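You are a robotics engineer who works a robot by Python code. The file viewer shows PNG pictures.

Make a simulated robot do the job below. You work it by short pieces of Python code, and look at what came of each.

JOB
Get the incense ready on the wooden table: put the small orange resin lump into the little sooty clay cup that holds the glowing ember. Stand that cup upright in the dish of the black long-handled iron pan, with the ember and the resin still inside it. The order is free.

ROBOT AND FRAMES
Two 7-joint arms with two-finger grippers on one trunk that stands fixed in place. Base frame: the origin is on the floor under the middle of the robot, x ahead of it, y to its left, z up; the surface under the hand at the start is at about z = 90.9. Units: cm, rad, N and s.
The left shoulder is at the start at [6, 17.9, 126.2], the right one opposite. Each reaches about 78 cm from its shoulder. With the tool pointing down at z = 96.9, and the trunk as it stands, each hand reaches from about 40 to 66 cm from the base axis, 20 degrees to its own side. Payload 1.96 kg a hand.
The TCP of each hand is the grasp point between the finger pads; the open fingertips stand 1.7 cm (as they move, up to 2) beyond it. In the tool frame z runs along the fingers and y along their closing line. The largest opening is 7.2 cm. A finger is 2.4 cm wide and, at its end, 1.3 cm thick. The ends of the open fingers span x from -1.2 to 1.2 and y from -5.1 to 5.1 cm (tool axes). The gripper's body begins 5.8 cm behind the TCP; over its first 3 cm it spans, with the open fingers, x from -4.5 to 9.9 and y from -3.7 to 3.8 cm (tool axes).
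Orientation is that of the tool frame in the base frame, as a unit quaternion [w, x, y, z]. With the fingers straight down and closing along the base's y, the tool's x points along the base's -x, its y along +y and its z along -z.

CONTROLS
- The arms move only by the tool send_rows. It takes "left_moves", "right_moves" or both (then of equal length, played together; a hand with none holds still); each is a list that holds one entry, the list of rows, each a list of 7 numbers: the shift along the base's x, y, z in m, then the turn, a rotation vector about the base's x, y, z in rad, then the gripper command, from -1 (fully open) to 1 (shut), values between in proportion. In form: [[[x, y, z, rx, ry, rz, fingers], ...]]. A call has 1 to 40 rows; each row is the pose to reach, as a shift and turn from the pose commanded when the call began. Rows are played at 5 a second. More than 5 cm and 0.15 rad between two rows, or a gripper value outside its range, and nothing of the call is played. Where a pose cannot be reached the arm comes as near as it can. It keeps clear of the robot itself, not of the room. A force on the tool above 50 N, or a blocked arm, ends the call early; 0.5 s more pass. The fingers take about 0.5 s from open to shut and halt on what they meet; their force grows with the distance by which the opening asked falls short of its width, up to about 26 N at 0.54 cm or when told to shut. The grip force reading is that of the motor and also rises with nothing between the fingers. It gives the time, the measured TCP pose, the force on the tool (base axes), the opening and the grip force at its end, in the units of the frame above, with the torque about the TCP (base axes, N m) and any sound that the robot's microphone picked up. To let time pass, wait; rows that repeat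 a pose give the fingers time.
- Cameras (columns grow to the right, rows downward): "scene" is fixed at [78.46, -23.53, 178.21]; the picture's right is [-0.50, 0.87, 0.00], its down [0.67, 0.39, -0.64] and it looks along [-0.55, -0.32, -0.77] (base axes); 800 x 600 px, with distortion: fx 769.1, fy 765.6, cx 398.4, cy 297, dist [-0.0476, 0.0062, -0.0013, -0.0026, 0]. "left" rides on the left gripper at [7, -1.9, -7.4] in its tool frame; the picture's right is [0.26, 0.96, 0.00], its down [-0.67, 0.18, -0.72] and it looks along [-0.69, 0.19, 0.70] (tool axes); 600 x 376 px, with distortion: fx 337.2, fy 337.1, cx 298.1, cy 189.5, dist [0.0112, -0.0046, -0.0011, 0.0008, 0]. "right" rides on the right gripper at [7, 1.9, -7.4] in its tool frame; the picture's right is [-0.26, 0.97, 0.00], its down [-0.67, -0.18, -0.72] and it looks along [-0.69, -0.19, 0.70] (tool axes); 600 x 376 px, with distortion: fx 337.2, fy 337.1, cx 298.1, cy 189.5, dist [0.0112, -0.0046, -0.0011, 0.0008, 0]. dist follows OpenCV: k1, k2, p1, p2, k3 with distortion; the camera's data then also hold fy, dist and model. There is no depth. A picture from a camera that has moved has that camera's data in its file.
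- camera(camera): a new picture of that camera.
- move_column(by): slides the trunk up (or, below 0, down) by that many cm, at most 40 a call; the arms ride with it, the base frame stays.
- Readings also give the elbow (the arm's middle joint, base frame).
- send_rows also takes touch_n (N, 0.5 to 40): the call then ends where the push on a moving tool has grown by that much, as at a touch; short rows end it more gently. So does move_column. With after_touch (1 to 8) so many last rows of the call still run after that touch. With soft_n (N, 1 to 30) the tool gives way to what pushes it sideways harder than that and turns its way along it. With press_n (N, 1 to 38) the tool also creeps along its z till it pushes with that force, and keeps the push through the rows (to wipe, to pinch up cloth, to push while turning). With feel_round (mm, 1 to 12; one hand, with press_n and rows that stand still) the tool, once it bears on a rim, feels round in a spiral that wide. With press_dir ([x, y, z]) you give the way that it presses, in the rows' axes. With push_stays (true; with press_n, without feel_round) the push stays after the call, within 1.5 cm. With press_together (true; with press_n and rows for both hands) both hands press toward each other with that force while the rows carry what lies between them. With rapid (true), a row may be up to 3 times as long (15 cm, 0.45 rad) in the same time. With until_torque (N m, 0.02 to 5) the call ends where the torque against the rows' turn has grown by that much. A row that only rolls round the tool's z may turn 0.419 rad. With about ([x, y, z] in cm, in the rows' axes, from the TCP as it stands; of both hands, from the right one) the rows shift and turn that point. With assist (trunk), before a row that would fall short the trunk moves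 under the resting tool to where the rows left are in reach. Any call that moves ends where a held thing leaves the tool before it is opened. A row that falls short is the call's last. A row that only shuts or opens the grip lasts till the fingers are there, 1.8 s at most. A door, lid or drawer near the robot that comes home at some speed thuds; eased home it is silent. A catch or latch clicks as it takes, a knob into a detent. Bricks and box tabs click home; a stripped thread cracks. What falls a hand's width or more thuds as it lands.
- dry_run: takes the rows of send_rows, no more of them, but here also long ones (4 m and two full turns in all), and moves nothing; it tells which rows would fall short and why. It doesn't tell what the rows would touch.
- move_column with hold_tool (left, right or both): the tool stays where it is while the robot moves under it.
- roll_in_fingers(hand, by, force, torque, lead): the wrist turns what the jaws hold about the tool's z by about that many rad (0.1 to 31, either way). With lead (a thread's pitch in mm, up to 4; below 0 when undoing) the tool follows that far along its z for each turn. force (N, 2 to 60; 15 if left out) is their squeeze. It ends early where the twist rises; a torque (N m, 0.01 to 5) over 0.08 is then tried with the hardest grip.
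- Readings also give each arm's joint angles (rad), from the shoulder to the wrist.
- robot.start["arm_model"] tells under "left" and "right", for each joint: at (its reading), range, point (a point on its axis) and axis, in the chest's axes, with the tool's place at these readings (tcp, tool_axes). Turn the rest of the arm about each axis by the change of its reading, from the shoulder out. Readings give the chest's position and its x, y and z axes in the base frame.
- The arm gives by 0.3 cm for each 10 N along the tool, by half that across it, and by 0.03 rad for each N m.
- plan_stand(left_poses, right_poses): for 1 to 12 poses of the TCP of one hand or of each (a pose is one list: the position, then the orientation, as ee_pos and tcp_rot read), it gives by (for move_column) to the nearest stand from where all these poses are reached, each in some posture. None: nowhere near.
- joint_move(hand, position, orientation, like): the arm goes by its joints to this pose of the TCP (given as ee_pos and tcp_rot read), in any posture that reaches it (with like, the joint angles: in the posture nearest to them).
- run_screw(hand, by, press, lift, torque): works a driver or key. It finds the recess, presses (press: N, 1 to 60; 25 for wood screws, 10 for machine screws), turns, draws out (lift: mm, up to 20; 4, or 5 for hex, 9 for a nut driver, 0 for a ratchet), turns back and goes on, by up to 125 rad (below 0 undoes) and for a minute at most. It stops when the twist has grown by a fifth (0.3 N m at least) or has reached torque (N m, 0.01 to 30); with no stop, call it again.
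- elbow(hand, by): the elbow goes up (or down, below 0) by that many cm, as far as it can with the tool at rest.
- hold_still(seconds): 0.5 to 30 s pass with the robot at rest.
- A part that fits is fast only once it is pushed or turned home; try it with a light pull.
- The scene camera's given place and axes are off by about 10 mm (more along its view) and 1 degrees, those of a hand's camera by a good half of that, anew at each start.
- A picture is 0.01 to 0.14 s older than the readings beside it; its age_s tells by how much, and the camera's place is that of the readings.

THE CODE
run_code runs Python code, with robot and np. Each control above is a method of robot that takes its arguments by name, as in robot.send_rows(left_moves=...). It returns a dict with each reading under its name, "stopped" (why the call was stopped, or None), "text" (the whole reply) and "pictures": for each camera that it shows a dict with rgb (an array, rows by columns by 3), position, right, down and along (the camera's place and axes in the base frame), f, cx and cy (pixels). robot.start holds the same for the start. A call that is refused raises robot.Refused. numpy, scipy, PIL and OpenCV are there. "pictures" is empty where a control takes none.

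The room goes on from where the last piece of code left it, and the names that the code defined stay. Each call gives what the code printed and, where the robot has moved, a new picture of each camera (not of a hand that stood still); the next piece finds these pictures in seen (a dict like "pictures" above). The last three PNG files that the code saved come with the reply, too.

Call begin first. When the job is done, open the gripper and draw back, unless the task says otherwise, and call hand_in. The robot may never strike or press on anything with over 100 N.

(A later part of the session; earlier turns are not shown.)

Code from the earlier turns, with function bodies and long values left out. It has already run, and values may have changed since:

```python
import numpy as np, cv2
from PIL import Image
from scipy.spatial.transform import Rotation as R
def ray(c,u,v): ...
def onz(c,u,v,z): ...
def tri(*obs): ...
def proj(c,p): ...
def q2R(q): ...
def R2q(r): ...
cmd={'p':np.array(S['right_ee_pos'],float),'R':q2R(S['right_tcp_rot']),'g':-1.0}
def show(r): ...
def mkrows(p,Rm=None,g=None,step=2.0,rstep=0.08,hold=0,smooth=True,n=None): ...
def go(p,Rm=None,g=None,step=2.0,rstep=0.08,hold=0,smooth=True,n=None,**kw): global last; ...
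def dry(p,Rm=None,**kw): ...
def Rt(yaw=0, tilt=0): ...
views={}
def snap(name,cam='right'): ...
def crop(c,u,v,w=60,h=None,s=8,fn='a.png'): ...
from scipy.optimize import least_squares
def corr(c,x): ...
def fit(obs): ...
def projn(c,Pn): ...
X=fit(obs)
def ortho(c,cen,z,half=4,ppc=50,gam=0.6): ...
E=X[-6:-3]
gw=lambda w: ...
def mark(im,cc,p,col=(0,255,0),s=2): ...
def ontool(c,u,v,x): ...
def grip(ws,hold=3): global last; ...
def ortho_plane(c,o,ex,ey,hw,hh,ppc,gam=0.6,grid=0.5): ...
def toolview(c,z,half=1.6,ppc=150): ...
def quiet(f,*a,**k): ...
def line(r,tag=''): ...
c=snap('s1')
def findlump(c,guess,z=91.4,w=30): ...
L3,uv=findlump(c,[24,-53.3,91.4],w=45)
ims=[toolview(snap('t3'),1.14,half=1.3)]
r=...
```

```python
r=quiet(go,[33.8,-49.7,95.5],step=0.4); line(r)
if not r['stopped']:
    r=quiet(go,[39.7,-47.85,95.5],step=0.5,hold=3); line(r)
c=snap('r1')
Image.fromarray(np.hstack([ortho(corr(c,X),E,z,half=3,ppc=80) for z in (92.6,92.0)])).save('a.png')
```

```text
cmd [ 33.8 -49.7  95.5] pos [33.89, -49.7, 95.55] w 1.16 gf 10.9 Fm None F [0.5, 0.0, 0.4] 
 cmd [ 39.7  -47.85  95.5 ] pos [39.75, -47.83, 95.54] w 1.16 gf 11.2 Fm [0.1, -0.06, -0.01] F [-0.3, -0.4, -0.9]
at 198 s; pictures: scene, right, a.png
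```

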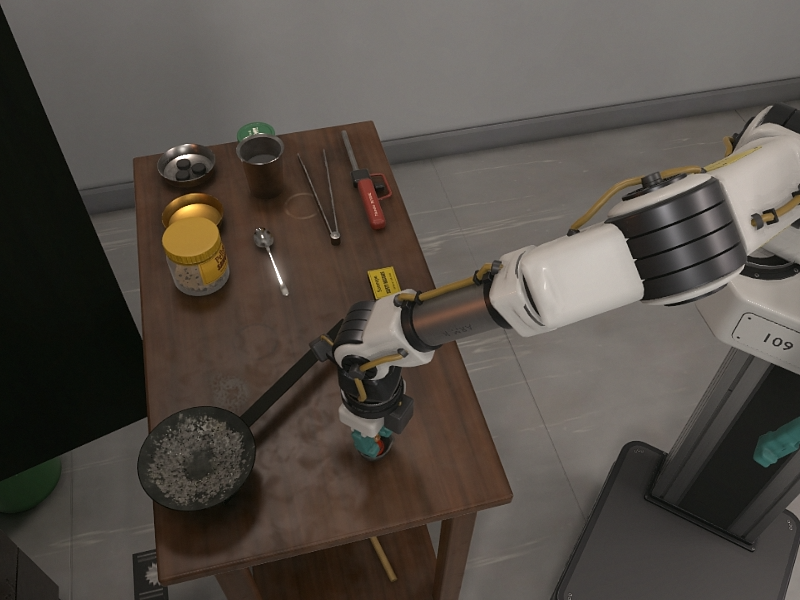

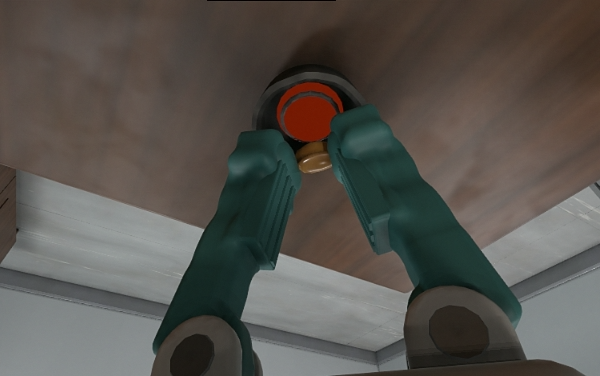

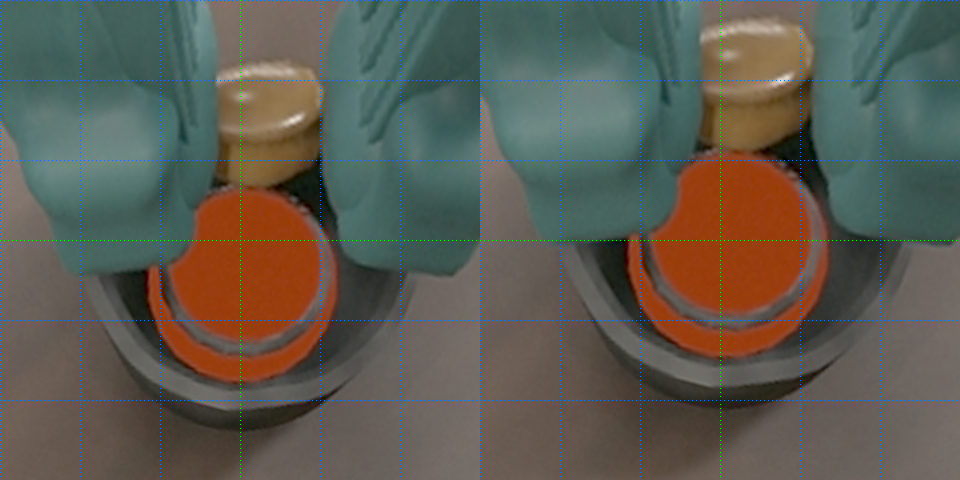

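```python
r=quiet(go,[39.72,-47.85,94.7],n=8,hold=3,touch_n=2.5); line(r)
c=snap('r2')
r=quiet(grip,[1.25],hold=4); line(r)
r=quiet(grip,[1.6],hold=4); line(r)
c2=snap('r3')
r=quiet(grip,[2.0,2.4],hold=3); line(r)
c3=snap('r4')
Image.fromarray(np.hstack([cv2.resize(k['rgb'][60:220,230:390],None,fx=3,fy=3,interpolation=cv2.INTER_CUBIC) for k in (c,c2,c3)])).save('a.png')
```

```text
cmd [ 39.72 -47.85  94.7 ] pos [39.78, -47.86, 94.69] w 1.16 gf 11.2 Fm [-0.11, -0.08, 0.01] F [0.2, 0.3, 0.6] 
 cmd [ 39.72 -47.85  94.7 ] pos [39.81, -47.85, 94.71] w 1.24 gf 0.0 Fm [0.21, -0.09, 0.08] F [-0.4, 0.3, -0.1] 
 cmd [ 39.72 -47.85  94.7 ] pos [39.78, -47.85, 94.67] w 1.56 gf 0.1 Fm [-0.02, -0.11, 0.02] F [-0.2, 0.4, -0.2] 
 cmd [ 39.72 -47.85  94.7 ] pos [39.79, -47.85, 94.71] w 2.45 gf 0.3 Fm [-0.06, -0.11, 1.01] F [-0.1, 0.1, 0.7]
at 205 s; pictures: scene, right, a.png
```

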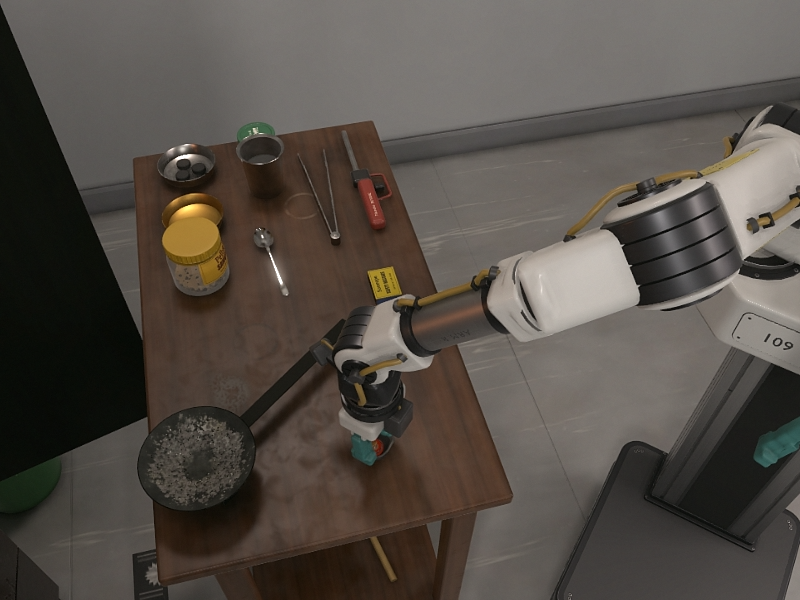

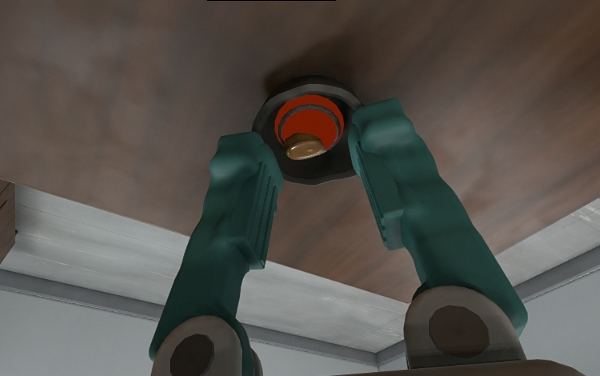

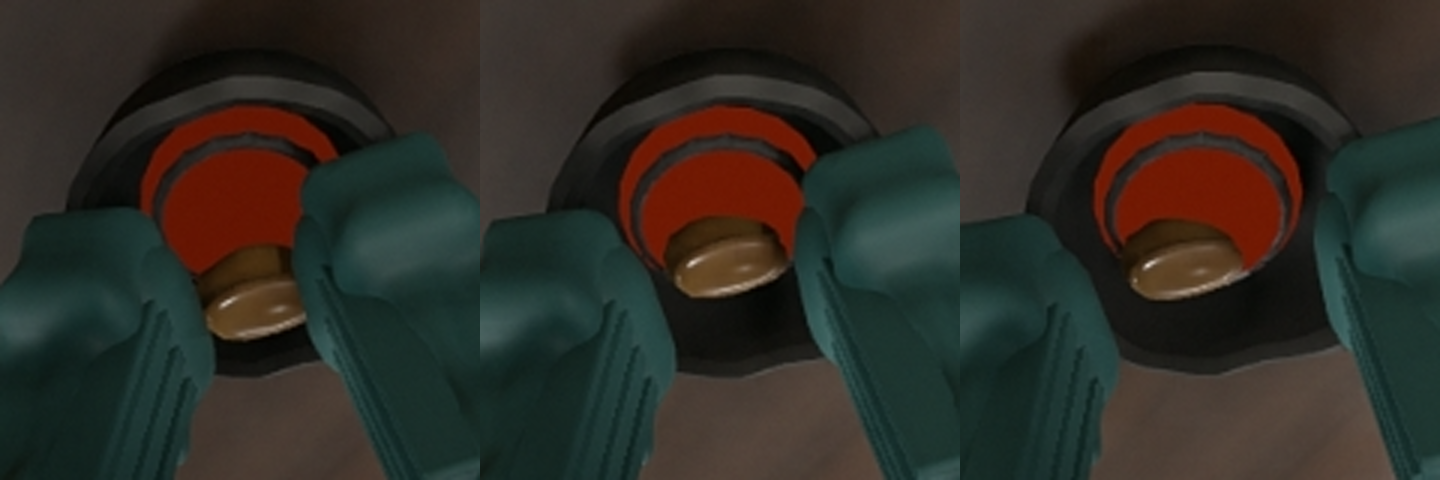

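```python
r=quiet(go,[39.72,-47.85,96],n=5); line(r)
r=quiet(go,[39.72,-47.85,100],g=-1,step=2,hold=2); line(r)
c=snap('u0')
r=quiet(go,[39.72,-47.85,107],Rt(136,0),step=3,rstep=0.12); line(r)
r=robot.move_column(by=-10,hold_tool='right'); last=r; print(r['text'])
cmd['p']=np.array(r['right_ee_pos'],float)
Image.fromarray(ortho(corr(c,X),E,92.3,half=3,ppc=120)).save('a.png')
```

```text
cmd [ 39.72 -47.85  96.  ] pos [39.83, -47.81, 96.08] w 2.45 gf 0.0 Fm None F [0.4, -0.4, -1.0] 
 cmd [ 39.72 -47.85 100.  ] pos [39.81, -47.75, 99.91] w 7.17 gf 0.0 Fm [-0.44, -0.06, 0.85] F [0.2, 0.3, 0.4] 
 cmd [ 39.72 -47.85 107.  ] pos [39.82, -47.89, 107.0] w 7.17 gf 0.0 Fm None F [0.0, -0.2, 1.3] 
time_s: 211.7
left_ee_pos: [33.41, -5.7, 107.7]
left_tcp_rot: [0.002, -0.001, 1.0, 0.001]
left_force: [0.3, -0.2, -0.1]
left_ft_torque: [0.03, 0.0, -0.01]
left_grip_width: 7.19
left_finger_force: 0.1
left_joint angles: [-0.658, 0.194, 0.058, 2.002, -0.017, 0.944, 0.726]
left_elbow: [12.79, 12.63, 142.19]
right_ee_pos: [39.71, -47.87, 107.03]
right_tcp_rot: [0.0, 0.928, -0.372, 0.002]
right_force: [-0.7, 0.1, -0.1]
right_ft_torque: [-0.01, -0.01, 0.01]
right_grip_width: 7.17
right_finger_force: 0.0
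right_joint angles: [0.068, 0.681, -0.909, 1.59, -2.564, -1.154, -0.346]
right_elbow: [24.59, -21.89, 135.74]
trunk travel left (down, up): [-70.6, 28.4]
chest position: [0.21, -0.16, 116.33]
chest axes: [[1.0, 0.0, -0.0016], [0.0, 1.0, 0.0013], [0.0016, -0.0013, 1.0]]
at 212 s; pictures: scene, right, left, a.png
```

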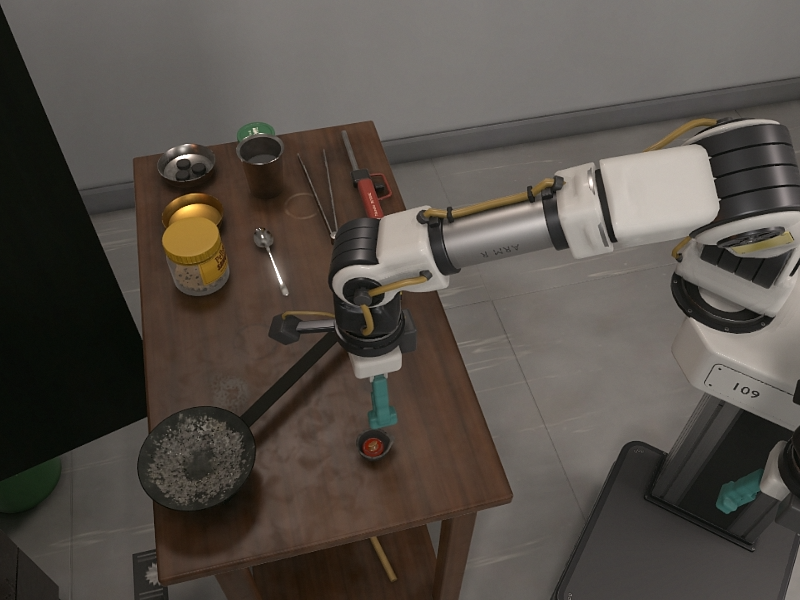

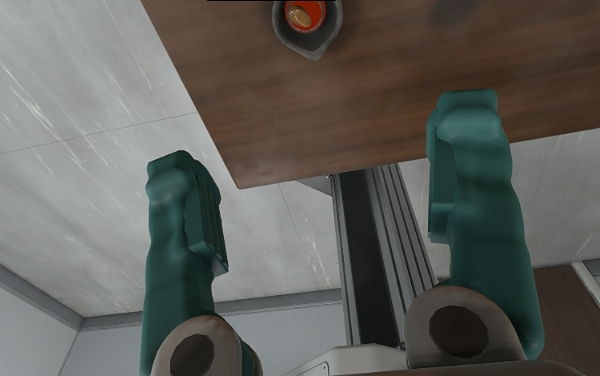

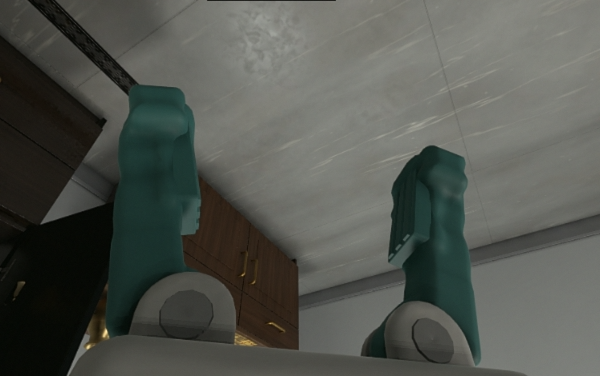

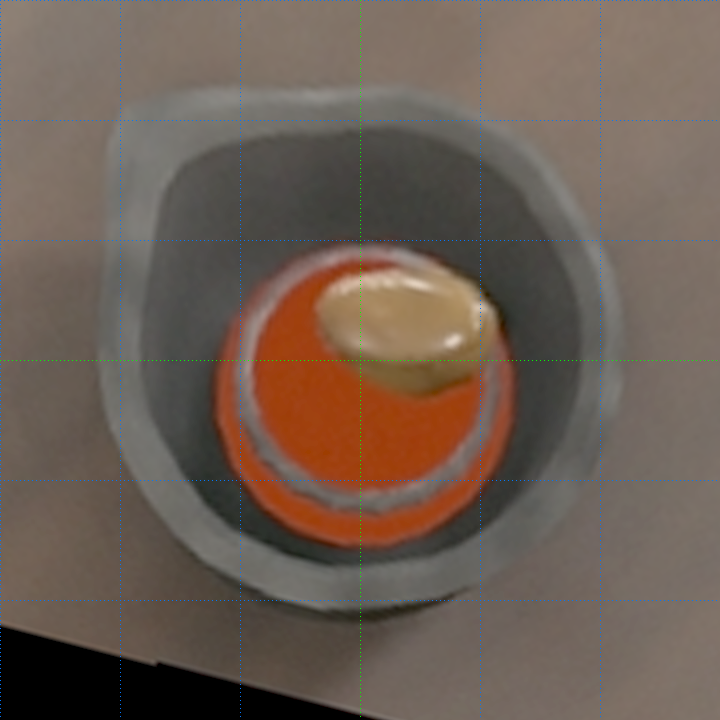

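```python
ims=[]
for i,(p,y,t) in enumerate([([44,-52,107],136,40),([49.5,-58,108],136,45),([53,-62,105],136,45)]):
    rows,_,_,_=mkrows(p,Rt(y,t),step=3,rstep=0.12)
    d=robot.dry_run(right_moves=[rows]); print(d['text'])
    if 'every row' not in d['text']: break
    r=go(p,Rt(y,t),step=3,rstep=0.12,hold=3)
    c=snap('w%d'%i); ims.append(c['rgb'])
while len(ims)<4: ims.append(ims[0]*0)
Image.fromarray(np.vstack([np.hstack(ims[:2]),np.hstack(ims[2:])])).save('c.png')
```

```text
every row is in reach
t 214.1 stop None pos [43.9, -51.96, 106.95] rot [0.13, 0.872, -0.351, 0.315] F [-0.2, -1.2, 0.3] T [0.02, -0.01, -0.02] w 7.17 gf 0.1 
  q [0.168, 0.459, -0.639, 1.927, -2.135, -0.229, -0.817] elbow [19.91, -22.51, 139.39] chest [0.19, -0.16, 116.32]
every row is in reach
t 215.8 stop None pos [49.59, -57.95, 107.88] rot [0.143, 0.857, -0.346, 0.355] F [0.0, -0.5, 0.1] T [0.03, 0.0, 0.0] w 7.17 gf 0.1 
  q [0.3, 0.679, -0.586, 1.588, -2.056, -0.29, -0.819] elbow [23.84, -25.21, 135.51] chest [0.21, -0.17, 116.32]
every row is in reach
t 217.3 stop None pos [52.99, -61.98, 104.87] rot [0.143, 0.857, -0.346, 0.355] F [-0.2, -0.1, 0.0] T [-0.01, -0.01, 0.01] w 7.17 gf 0.0 
  q [0.379, 0.929, -0.604, 1.283, -2.049, -0.372, -0.719] elbow [26.9, -28.28, 130.38] chest [0.23, -0.19, 116.32]
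at 217 s; pictures: scene, right, c.png
```

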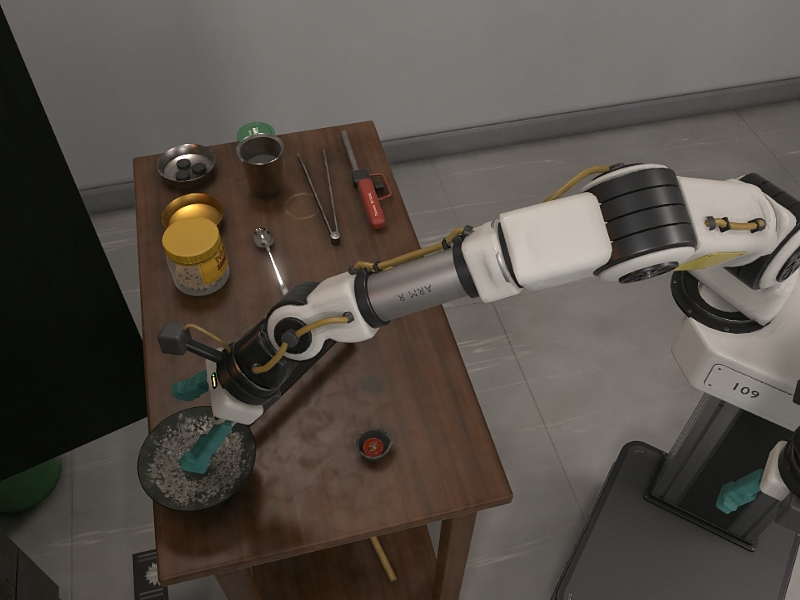

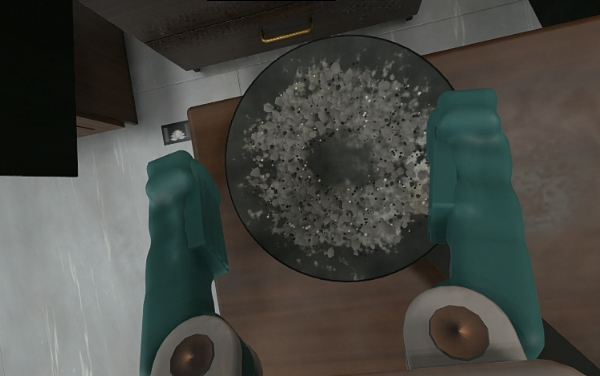

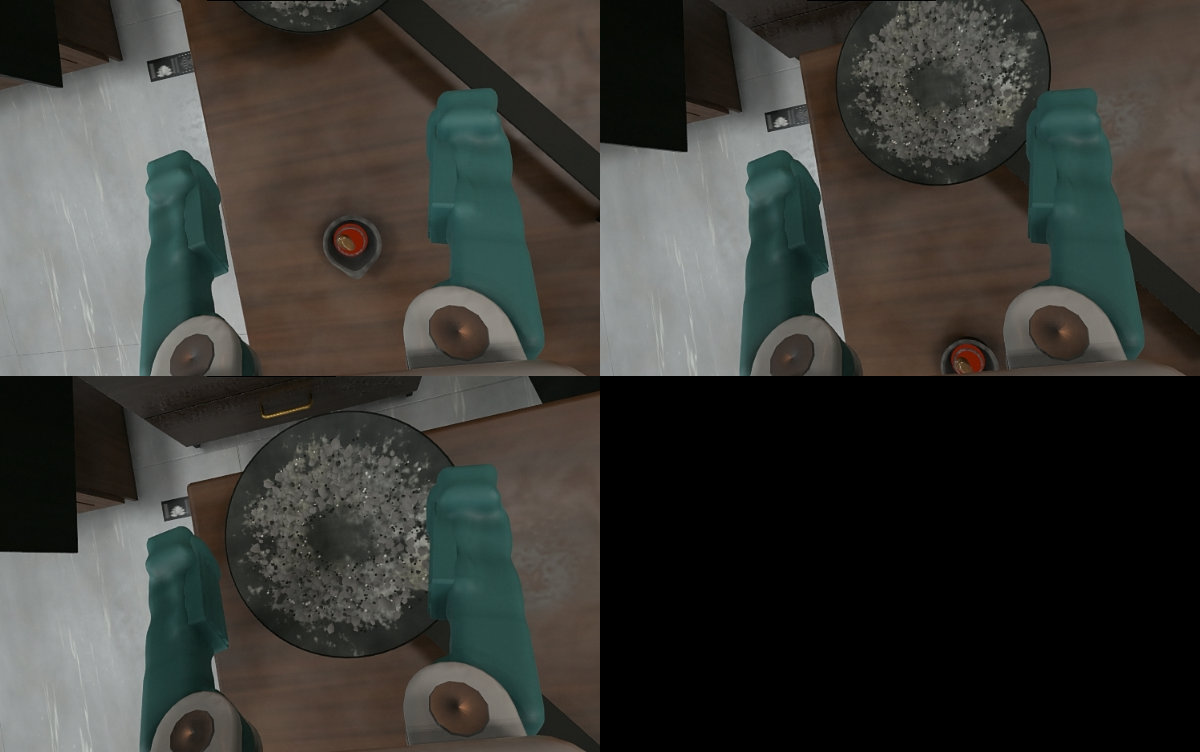

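```python
for i,(p,y,t) in enumerate([([56.5,-59,104],136,42),([50.5,-65,104],136,42),([53.5,-62.5,102],136,35)]):
    rows,_,_,_=mkrows(p,Rt(y,t),step=2,rstep=0.12)
    d=robot.dry_run(right_moves=[rows]); print(d['text'])
    if 'every row' not in d['text']: continue
    r=go(p,Rt(y,t),step=2,rstep=0.12,hold=3)
    c=snap('w%d'%(i+3))
ks=[k for k in['w1','w2','w3','w4','w5'] if k in views]
sift=cv2.SIFT_create(contrastThreshold=0.02)
F={}
for k in ks:
    g=cv2.cvtColor(views[k]['rgb'],cv2.COLOR_RGB2GRAY); g=cv2.resize(g,None,fx=2,fy=2,interpolation=cv2.INTER_CUBIC)
    F[k]=sift.detectAndCompute(g,None)
bf=cv2.BFMatcher()
tracks={}
for k in ks:
    if k=='w2': continue
    for m,n in bf.knnMatch(F['w2'][1],F[k][1],k=2):
        if m.distance<0.7*n.distance:
            tracks.setdefault(m.queryIdx,{'w2':(np.array(F['w2'][0][m.queryIdx].pt)+.5)/2-.5})[k]=(np.array(F[k][0][m.trainIdx].pt)+.5)/2-.5
CC={k:corr(views[k],X) for k in ks}
pts=[]
for t in tracks.values():
    if len(t)>=3:
        p,e=tri(*[(CC[k],*uv) for k,uv in t.items()])
        if max(e)<0.2 and np.hypot(p[0]-54,p[1]+63)<8 and 92<p[2]<99: pts.append((p,t))
print(len(pts))
PP=np.array([p for p,t in pts])
A=np.c_[PP[:,0]**2+PP[:,1]**2,PP[:,0],PP[:,1],np.ones(len(PP))]; co=np.linalg.lstsq(A,PP[:,2],rcond=None)[0]
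print(co,-co[1]/2/co[0],-co[2]/2/co[0],np.std(A@co-PP[:,2]))
```

```text
every row is in reach
t 218.8 stop None pos [56.55, -58.9, 104.03] rot [0.135, 0.866, -0.348, 0.333] F [-1.1, -0.1, 0.6] T [0.02, -0.01, 0.01] w 7.17 gf 0.2 
  q [0.251, 1.028, -0.731, 1.185, -2.128, -0.459, -0.476] elbow [29.07, -26.1, 128.01] chest [0.24, -0.18, 116.32]
every row is in reach
t 221.0 stop None pos [50.53, -64.92, 104.09] rot [0.135, 0.866, -0.348, 0.333] F [-0.6, -0.1, 0.2] T [0.0, 0.0, -0.01] w 7.17 gf 0.0 
  q [0.478, 0.965, -0.593, 1.208, -2.094, -0.461, -0.716] elbow [26.2, -30.57, 129.03] chest [0.26, -0.18, 115.97]
every row is in reach
t 222.5 stop None pos [53.57, -62.39, 101.97] rot [0.115, 0.884, -0.356, 0.28] F [0.5, -0.3, -0.1] T [0.01, 0.01, 0.0] w 7.17 gf 0.0 
  q [0.391, 1.098, -0.717, 1.045, -2.199, -0.628, -0.449] elbow [28.57, -29.5, 126.02] chest [0.27, -0.17, 115.97]
1249
[  0.03  -3.71   4.37 332.76] 53.7658171204468 -63.30285630862441 0.282080042569966
at 223 s; pictures: scene, right
```

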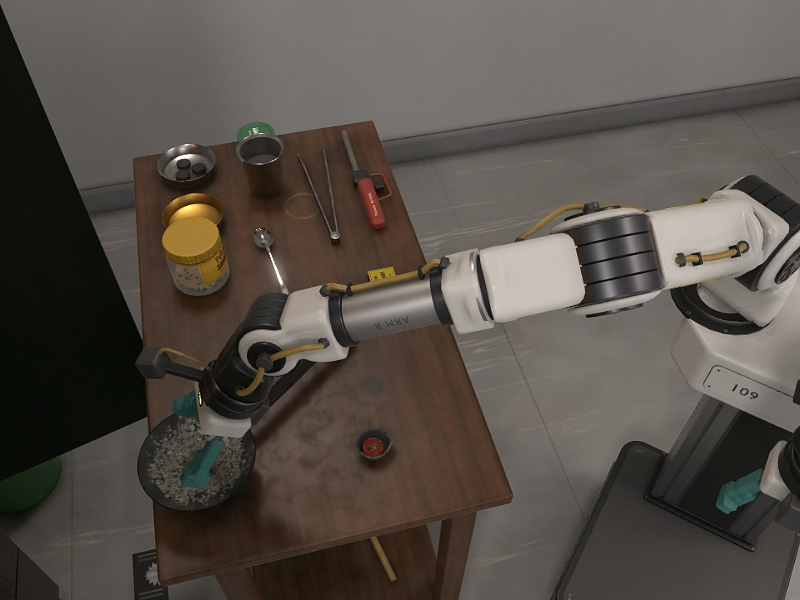

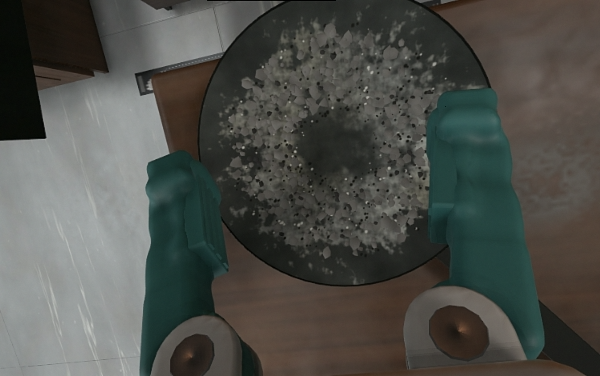

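```python
def normuv(c,uv):
    K=np.array([[c['f'],0,c['cx']],[0,c['fy'],c['cy']],[0,0,1.]])
    return cv2.undistortPoints(np.array(uv,float).reshape(-1,1,2),K,np.array(c['dist'],float))[:,0]
N=len(pts); D={}; MK={}
for k in ks:
    MK[k]=np.array([k in t for p,t in pts]); uv=np.array([t.get(k,(0,0)) for p,t in pts]); D[k]=np.c_[normuv(CC[k],uv),np.ones(N)]
def cams(x):
    out={}
    for i,k in enumerate(ks):
        c=dict(CC[k]); dR=R.from_rotvec(x[6*i+3:6*i+6]); c['position']=c['position']+x[6*i:6*i+3]
        for a in('right','down','along'): c[a]=dR.apply(c[a])
        out[k]=c
    return out
def triall(cs):
    A=np.zeros((N,3,3));b=np.zeros((N,3))
    for k,c in cs.items():
        d=D[k]@np.array([c['right'],c['down'],c['along']]); d/=np.linalg.norm(d,axis=1)[:,None]
        M=(np.eye(3)-d[:,:,None]*d[:,None,:])*MK[k][:,None,None]; A+=M; b+=M@c['position']
    return np.linalg.solve(A,b[...,None])[...,0]
def resb(x):
    cs=cams(x); Pn=triall(cs); out=[x*np.tile([1/.07]*3+[1/.003]*3,len(ks))]
    for k,c in cs.items():
        q=(Pn-c['position'])@np.array([c['right'],c['down'],c['along']]).T
        e=((q[:,:2]/q[:,2:]-D[k][:,:2])*337)[MK[k]].ravel()/0.5
        out.append(e/np.sqrt(1+np.abs(e)))
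    return np.concatenate(out)
s=least_squares(resb,np.zeros(6*len(ks)),x_scale=np.tile([.07]*3+[.003]*3,len(ks)))
print(s.x.reshape(-1,6)*[1,1,1,57,57,57],np.std(s.fun))
CS=cams(s.x); PP=triall(CS)
A=np.c_[PP[:,0]**2+PP[:,1]**2,PP[:,0],PP[:,1],np.ones(len(PP))]; co=np.linalg.lstsq(A,PP[:,2],rcond=None)[0]
cx,cy=-co[1]/2/co[0],-co[2]/2/co[0]; print(cx,cy,np.std(A@co-PP[:,2]))
# rim
rim={'w2':[(226,165),(350,35),(345,281),(240,105),(260,246),(410,262),(420,55),(285,54)],'w5':[(198,150),(355,286),(240,246),(420,268),(220,62),(480,62)],'w1':[(236,90),(345,185),(451,72),(270,158),(410,158)]}
def resr(x):
    out=[]
    for k,l in rim.items():
        for uv in l:
            p=onz(CS[k],*uv,x[2]); out.append(np.hypot(p[0]-x[0],p[1]-x[1])-x[3])
    return out
sr=least_squares(resr,[54,-63,97,7]); print('rim',sr.x,np.round(sr.fun,2))
rr=np.hypot(PP[:,0]-sr.x[0],PP[:,1]-sr.x[1])
for a in np.arange(0,6.5,0.5):
    m=(rr>=a)&(rr<a+.5)
    if m.sum(): print(a,m.sum(),np.percentile(PP[m,2],[10,50,90]))
Image.fromarray(np.hstack([ortho(CS[k],sr.x,np.median(PP[rr<2,2]),half=8,ppc=40) for k in('w2','w5')])).save('a.png')
```

```text
[[-0.05  0.07 -0.07  0.06  0.03  0.03]
 [ 0.07 -0.05  0.04 -0.07 -0.04 -0.06]
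 [-0.08 -0.02  0.    0.04  0.06 -0.07]
 [ 0.04 -0.02  0.09  0.03 -0.06  0.04]
 [ 0.01  0.02 -0.07  0.02  0.02  0.02]] 0.15436803889094666
53.37450667352858 -63.22571134821962 0.030701650082691337
rim [ 53.28 -63.27  96.56   6.75] [-0.04 -0.   -0.04 -0.08  0.03 -0.15  0.02  0.    0.03 -0.04  0.12  0.02
 -0.    0.    0.03  0.06  0.04 -0.07  0.05]
1.0 2 [94.54 94.55 94.56]
1.5 35 [94.52 94.54 94.57]
2.0 90 [94.58 94.64 94.69]
2.5 95 [94.68 94.74 94.8 ]
3.0 123 [94.79 94.86 94.92]
3.5 167 [94.92 94.99 95.07]
4.0 189 [95.1  95.18 95.25]
4.5 189 [95.27 95.35 95.43]
5.0 211 [95.44 95.52 95.6 ]
5.5 122 [95.61 95.72 95.84]
6.0 26 [95.93 96.   96.13]
at 223 s; pictures: a.png
```

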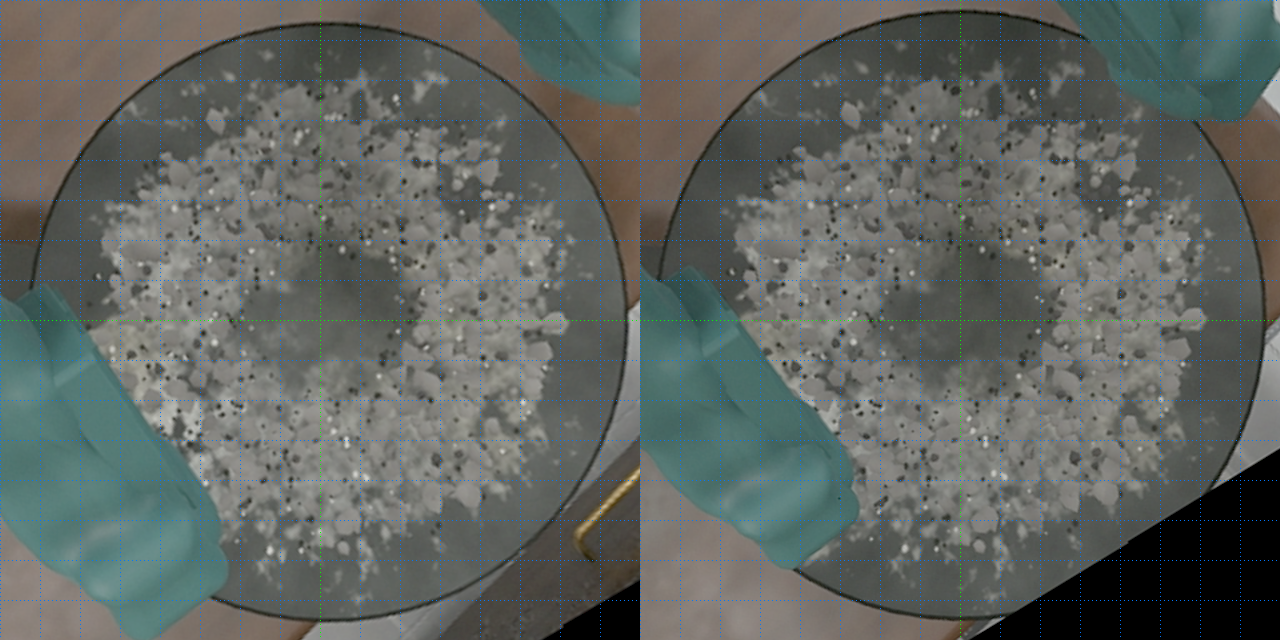

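```python
PC=np.array([53.33,-63.25,94.52])
DZ=1.36
def tcp_for(apex,Rm): return np.array(apex,float)-Rm.apply([0,0,DZ])
for t in (22,25,28,30):
    Rm=Rt(136,t)
    for h in (1.65,5.0):
        p=tcp_for(PC+[0,0,h],Rm); rows,_,_,_=mkrows(p,Rm,step=1.5)
        print(t,h,p,robot.dry_run(right_moves=[rows])['text'][:300])
```

```text
22 1.65 [ 52.96 -62.9   97.43] every row is in reach
22 5.0 [ 52.96 -62.9  100.78] every row is in reach
25 1.65 [ 52.92 -62.85  97.4 ] every row is in reach
25 5.0 [ 52.92 -62.85 100.75] every row is in reach
28 1.65 [ 52.87 -62.81  97.37] every row is in reach
28 5.0 [ 52.87 -62.81 100.72] every row is in reach
30 1.65 [ 52.84 -62.78  97.35] every row is in reach
30 5.0 [ 52.84 -62.78 100.7 ] every row is in reach
at 223 s; pictures: scene
```

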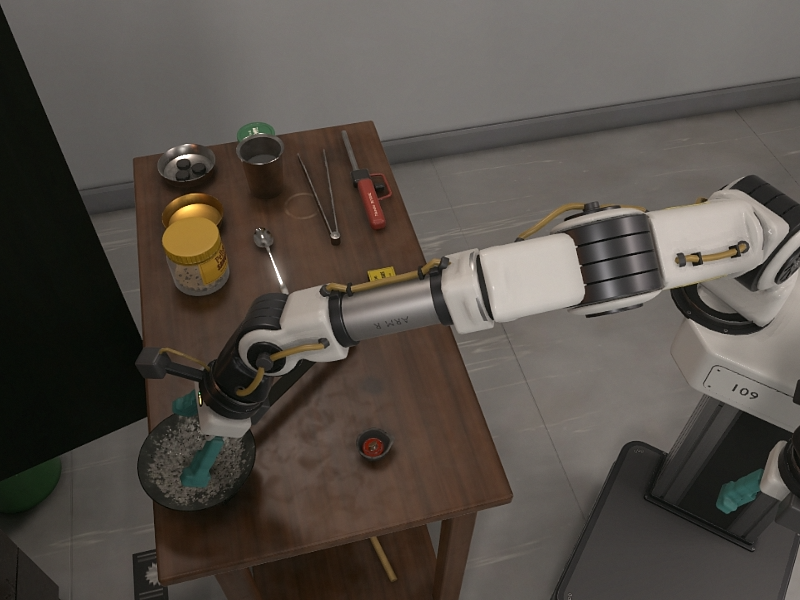

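```python
RG=Rt(136,26)
pd_=tcp_for(PC+[0,0,1.65],RG); print(pd_)
r=go(pd_+[0,0,3],RG,g=gw(4.8),step=1,rstep=0.05,hold=2)
r=quiet(go,pd_+[0,0,0.8],step=0.6,hold=1,touch_n=2.5); line(r)
if not r['stopped']:
    r=quiet(go,pd_+[0,0,-0.8],n=24,smooth=False,touch_n=2.0); line(r); show(r)
c=snap('x0')
```

```text
[ 52.9  -62.84  97.39]
t 224.0 stop None pos [52.94, -62.79, 100.24] rot [0.085, 0.904, -0.364, 0.208] F [-0.4, 0.9, 0.3] T [0.0, 0.0, -0.03] w 4.8 gf 0.0 
  q [0.471, 1.227, -0.768, 0.796, -2.265, -0.88, -0.304] elbow [28.48, -31.9, 122.91] chest [0.28, -0.18, 115.97]
 cmd [ 52.9  -62.84  98.19] pos [52.92, -62.64, 98.11] w 4.8 gf 0.1 Fm None F [0.0, -0.2, 0.4] 
 cmd [ 52.86 -62.83  97.19] pos [52.86, -62.83, 97.19] w 4.72 gf 0.0 Fm None F [-0.5, -1.7, 1.2] stopped in row 18 (right hand): the force on the tool change
t 229.7 stop stopped in row 18 (right hand): the force on the tool changed by as much as was asked; the commanded pose now lies on the row's line, as far along as the tool got pos [52.86, -62.83, 97.19] rot [0.085, 0.903, -0.366, 0.209] F [-0.5, -1.7, 1.2] T [-0.04, -0.02, -0.01] w 4.72 gf 0.0 
  q [0.478, 1.285, -0.752, 0.789, -2.241, -0.826, -0.318] elbow [28.49, -32.39, 121.18] chest [0.25, -0.18, 115.97]
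at 230 s; pictures: scene, right
```

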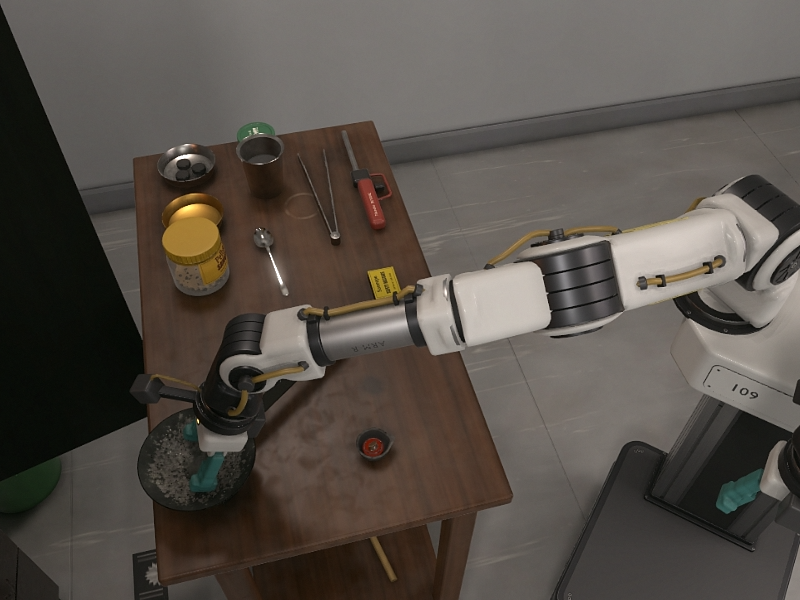

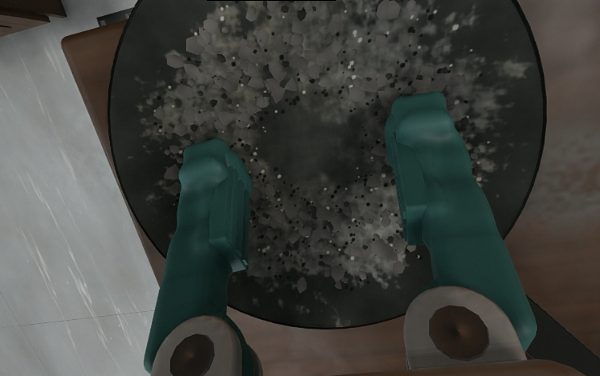

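```python
r=quiet(go,pd_+[0,0,0.6],n=4); line(r)
r=quiet(grip,[3.5,2.2,1.0,0.2],hold=2); line(r)
r=quiet(go,pd_+[0,0,-1.4],n=28,smooth=False,touch_n=2.0); line(r,'dish shut')
r=quiet(go,pd_+[0,0,4],step=1.5); line(r)
c=snap('x1')
Tp=np.array([44.5,-53,0.])
r=quiet(go,[44.5,-53,100.5],step=2.5); line(r)
r=quiet(go,[44.0,-53.5,94.2],step=1.5,hold=1,touch_n=4); line(r)
r=quiet(go,[44.0,-53.5,92.3],n=28,smooth=False,touch_n=2.0); line(r,'table shut')
r=quiet(go,[44.0,-53.5,94.2],n=4); line(r)
```

```text
cmd [ 52.9  -62.84  97.99] pos [52.99, -62.82, 97.98] w 4.73 gf 0.1 Fm None F [0.3, 0.6, 0.1] 
 cmd [ 52.9  -62.84  97.99] pos [52.96, -62.8, 97.95] w 0.23 gf 0.0 Fm [0.07, -0.07, -0.26] F [-0.8, 0.9, 0.8] 
dish shut cmd [ 53.05 -62.84  96.73] pos [53.05, -62.84, 96.73] w 0.19 gf 0.0 Fm None F [-0.1, -0.7, 1.5] stopped in row 20 (right hand): the force on the tool change
 cmd [ 52.9  -62.84 101.39] pos [52.81, -62.9, 101.36] w 0.22 gf 0.0 Fm None F [0.4, 0.2, -0.3] 
 cmd [ 44.5 -53.  100.5] pos [44.39, -52.93, 100.63] w 0.22 gf 0.0 Fm None F [-0.9, 0.0, -0.2] 
 cmd [ 44.  -53.5  94.2] pos [43.85, -53.3, 94.09] w 0.22 gf 0.0 Fm None F [-0.5, -0.2, 0.0] 
table shut cmd [ 43.95 -53.41  92.77] pos [43.95, -53.41, 92.77] w 0.22 gf 0.0 Fm None F [-0.6, -1.0, 0.9] stopped in row 24 (right hand): the force on the tool change
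 cmd [ 44.  -53.5  94.2] pos [43.96, -53.44, 93.95] w 0.22 gf 0.1 Fm None F [-0.3, 0.5, -1.3]
at 250 s; pictures: scene, right
```

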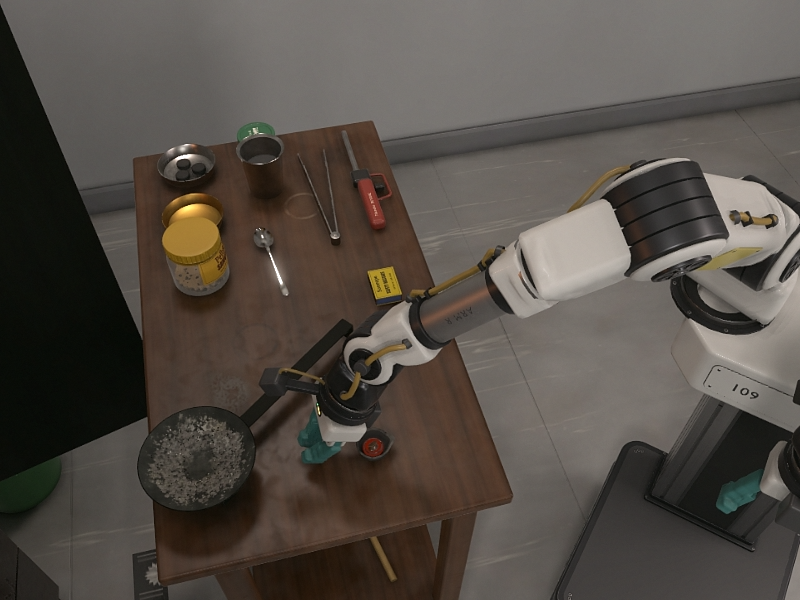

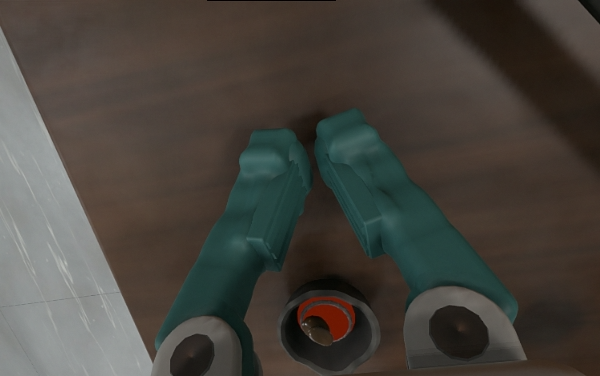

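```python
r=quiet(go,[44.0,-53.5,97.5],step=1.5); line(r)
OUT=np.array([np.cos(np.radians(-44)),np.sin(np.radians(-44)),0])
CUP=np.array([39.68,-47.8,92.65])
def gp(cup,z): 
    p=cup-OUT*(DZ*np.sin(np.radians(26))+0.3); p[2]=z; return p
r=quiet(go,gp(CUP,97.5),g=gw(5.8),step=1.5,hold=2); line(r); c=snap('z0')
r=quiet(go,gp(CUP,95.6),step=1,hold=3); line(r); c2=snap('z1')
Image.fromarray(np.hstack([ortho(corr(k,X),CUP,92.65,half=4,ppc=75) for k in(c,c2)])).save('a.png')
```

```text
cmd [ 44.  -53.5  97.5] pos [43.96, -53.59, 97.45] w 0.22 gf 0.0 Fm None F [0.1, -0.3, -0.2] 
 cmd [ 39.04 -47.18  97.5 ] pos [39.07, -47.22, 97.48] w 5.78 gf 0.1 Fm [-0.1, 0.03, -0.13] F [0.7, -0.2, 0.6] 
 cmd [ 39.04 -47.18  95.6 ] pos [39.02, -47.2, 95.53] w 5.78 gf 0.1 Fm [-0.1, -0.18, -0.15] F [-0.1, -0.5, -0.8]
at 255 s; pictures: scene, right, a.png
```

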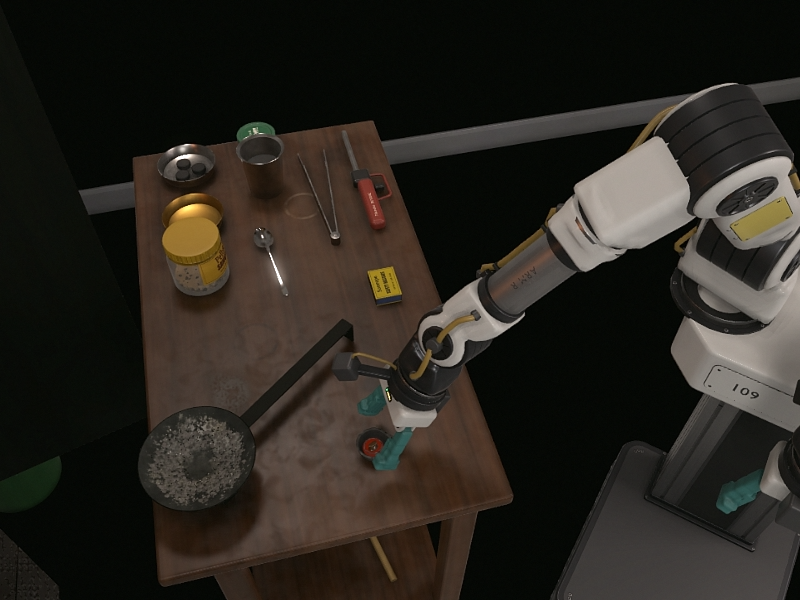

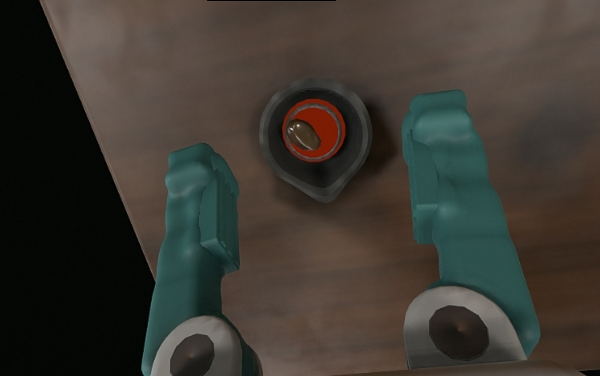

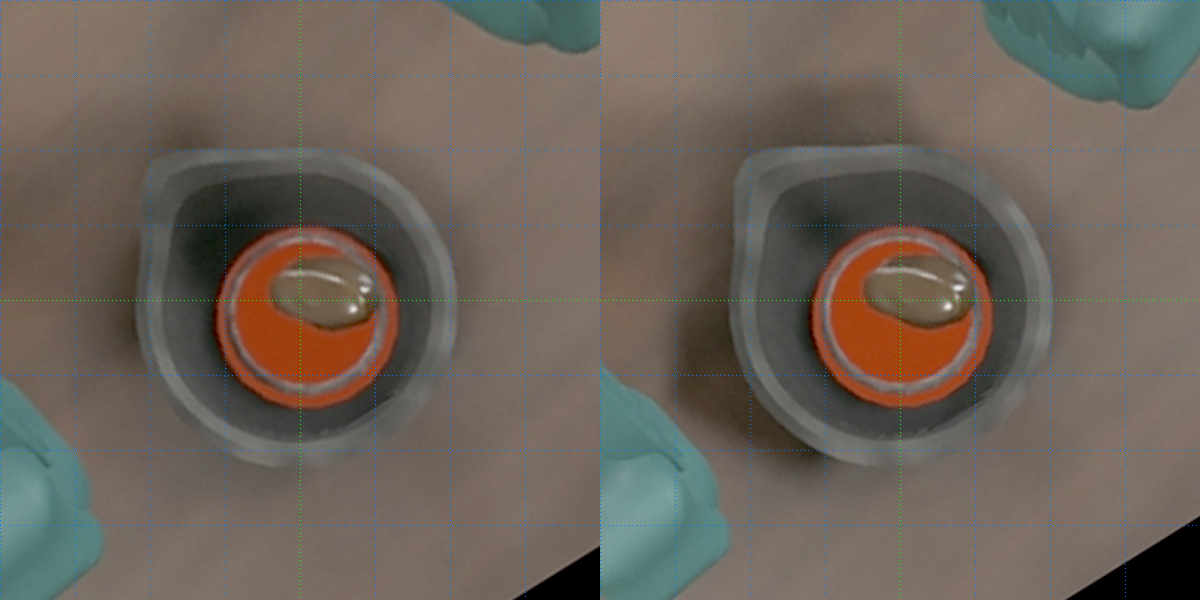

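```python
r=robot.hold_still(seconds=1.0); last=r; print(r['text'])
a=robot.camera(camera='scene')['pictures']['scene']['rgb']; b=robot.camera(camera='left')['pictures']['left']['rgb']
Image.fromarray(a).save('a.png'); Image.fromarray(b).save('b.png')
```

```text
time_s: 256.2
left_ee_pos: [33.39, -5.69, 107.67]
left_tcp_rot: [0.002, -0.001, 1.0, 0.001]
left_force: [0.4, -0.1, -1.0]
left_mean force: [-0.09, 0.0, 0.38]
left_ft_torque: [0.0, -0.02, 0.01]
left_grip_width: 7.19
left_finger_force: 0.0
left_joint angles: [-0.656, 0.19, 0.058, 2.0, -0.017, 0.951, 0.726]
left_elbow: [12.82, 12.25, 141.74]
right_ee_pos: [39.02, -47.2, 95.53]
right_tcp_rot: [0.085, 0.904, -0.364, 0.208]
right_force: [0.1, -0.4, -1.0]
right_mean force: [0.07, 0.28, 0.13]
right_ft_torque: [0.04, -0.01, 0.0]
right_grip_width: 5.78
right_finger_force: 0.1
right_joint angles: [0.272, 0.59, -0.49, 2.068, -1.927, -0.215, -1.023]
right_elbow: [22.47, -24.0, 136.83]
trunk travel left (down, up): [-70.6, 28.4]
chest position: [0.18, -0.08, 116.04]
chest axes: [[1.0, 0.0, -0.0013], [0.0, 1.0, 0.0012], [0.0013, -0.0012, 1.0]]
at 256 s; pictures: scene, a.png, b.png
```

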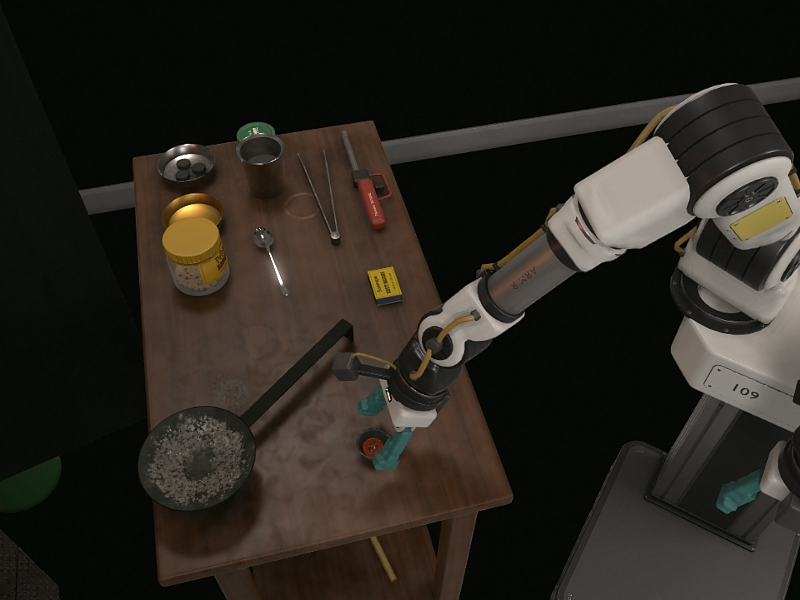

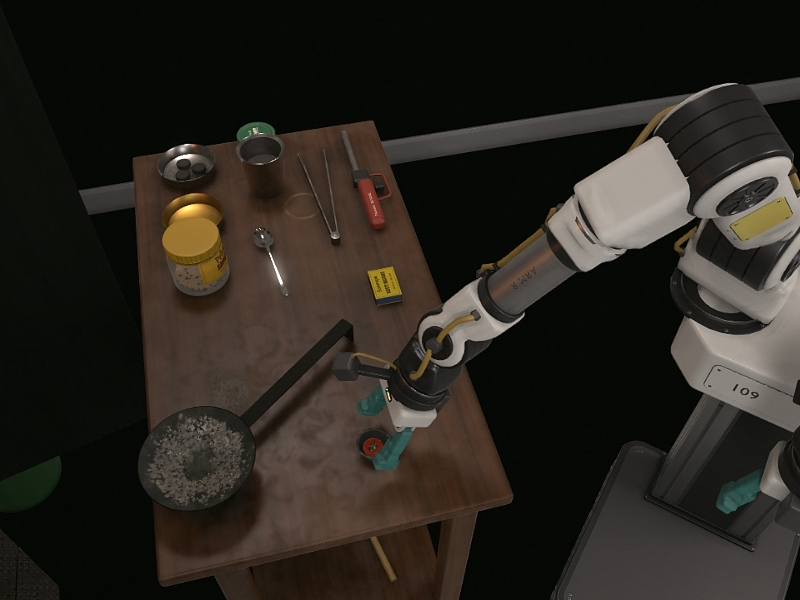

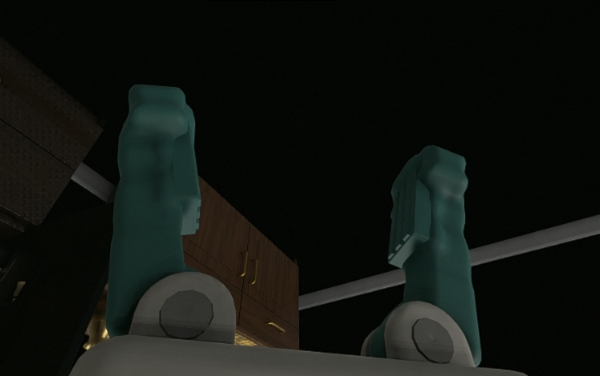

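```python
CUP=np.array([39.6,-47.88,92.65])
r=quiet(go,gp(CUP,93.5),step=0.5,hold=3,touch_n=3); line(r)
r=quiet(grip,[5.3,4.9,4.5],hold=3); line(r); c=snap('z2')
Image.fromarray(ortho(corr(c,X),CUP,92.65,half=4,ppc=100)).save('a.png')
```

```text
cmd [ 38.96 -47.26  93.5 ] pos [38.91, -47.33, 93.59] w 5.78 gf 0.1 Fm [0.11, 0.04, -0.26] F [-0.1, 0.0, 0.0] 
 cmd [ 38.96 -47.26  93.5 ] pos [38.95, -47.28, 93.62] w 4.51 gf 0.1 Fm [0.33, 0.0, 0.01] F [0.0, -0.3, -0.1]
at 261 s; pictures: scene, right, a.png
```

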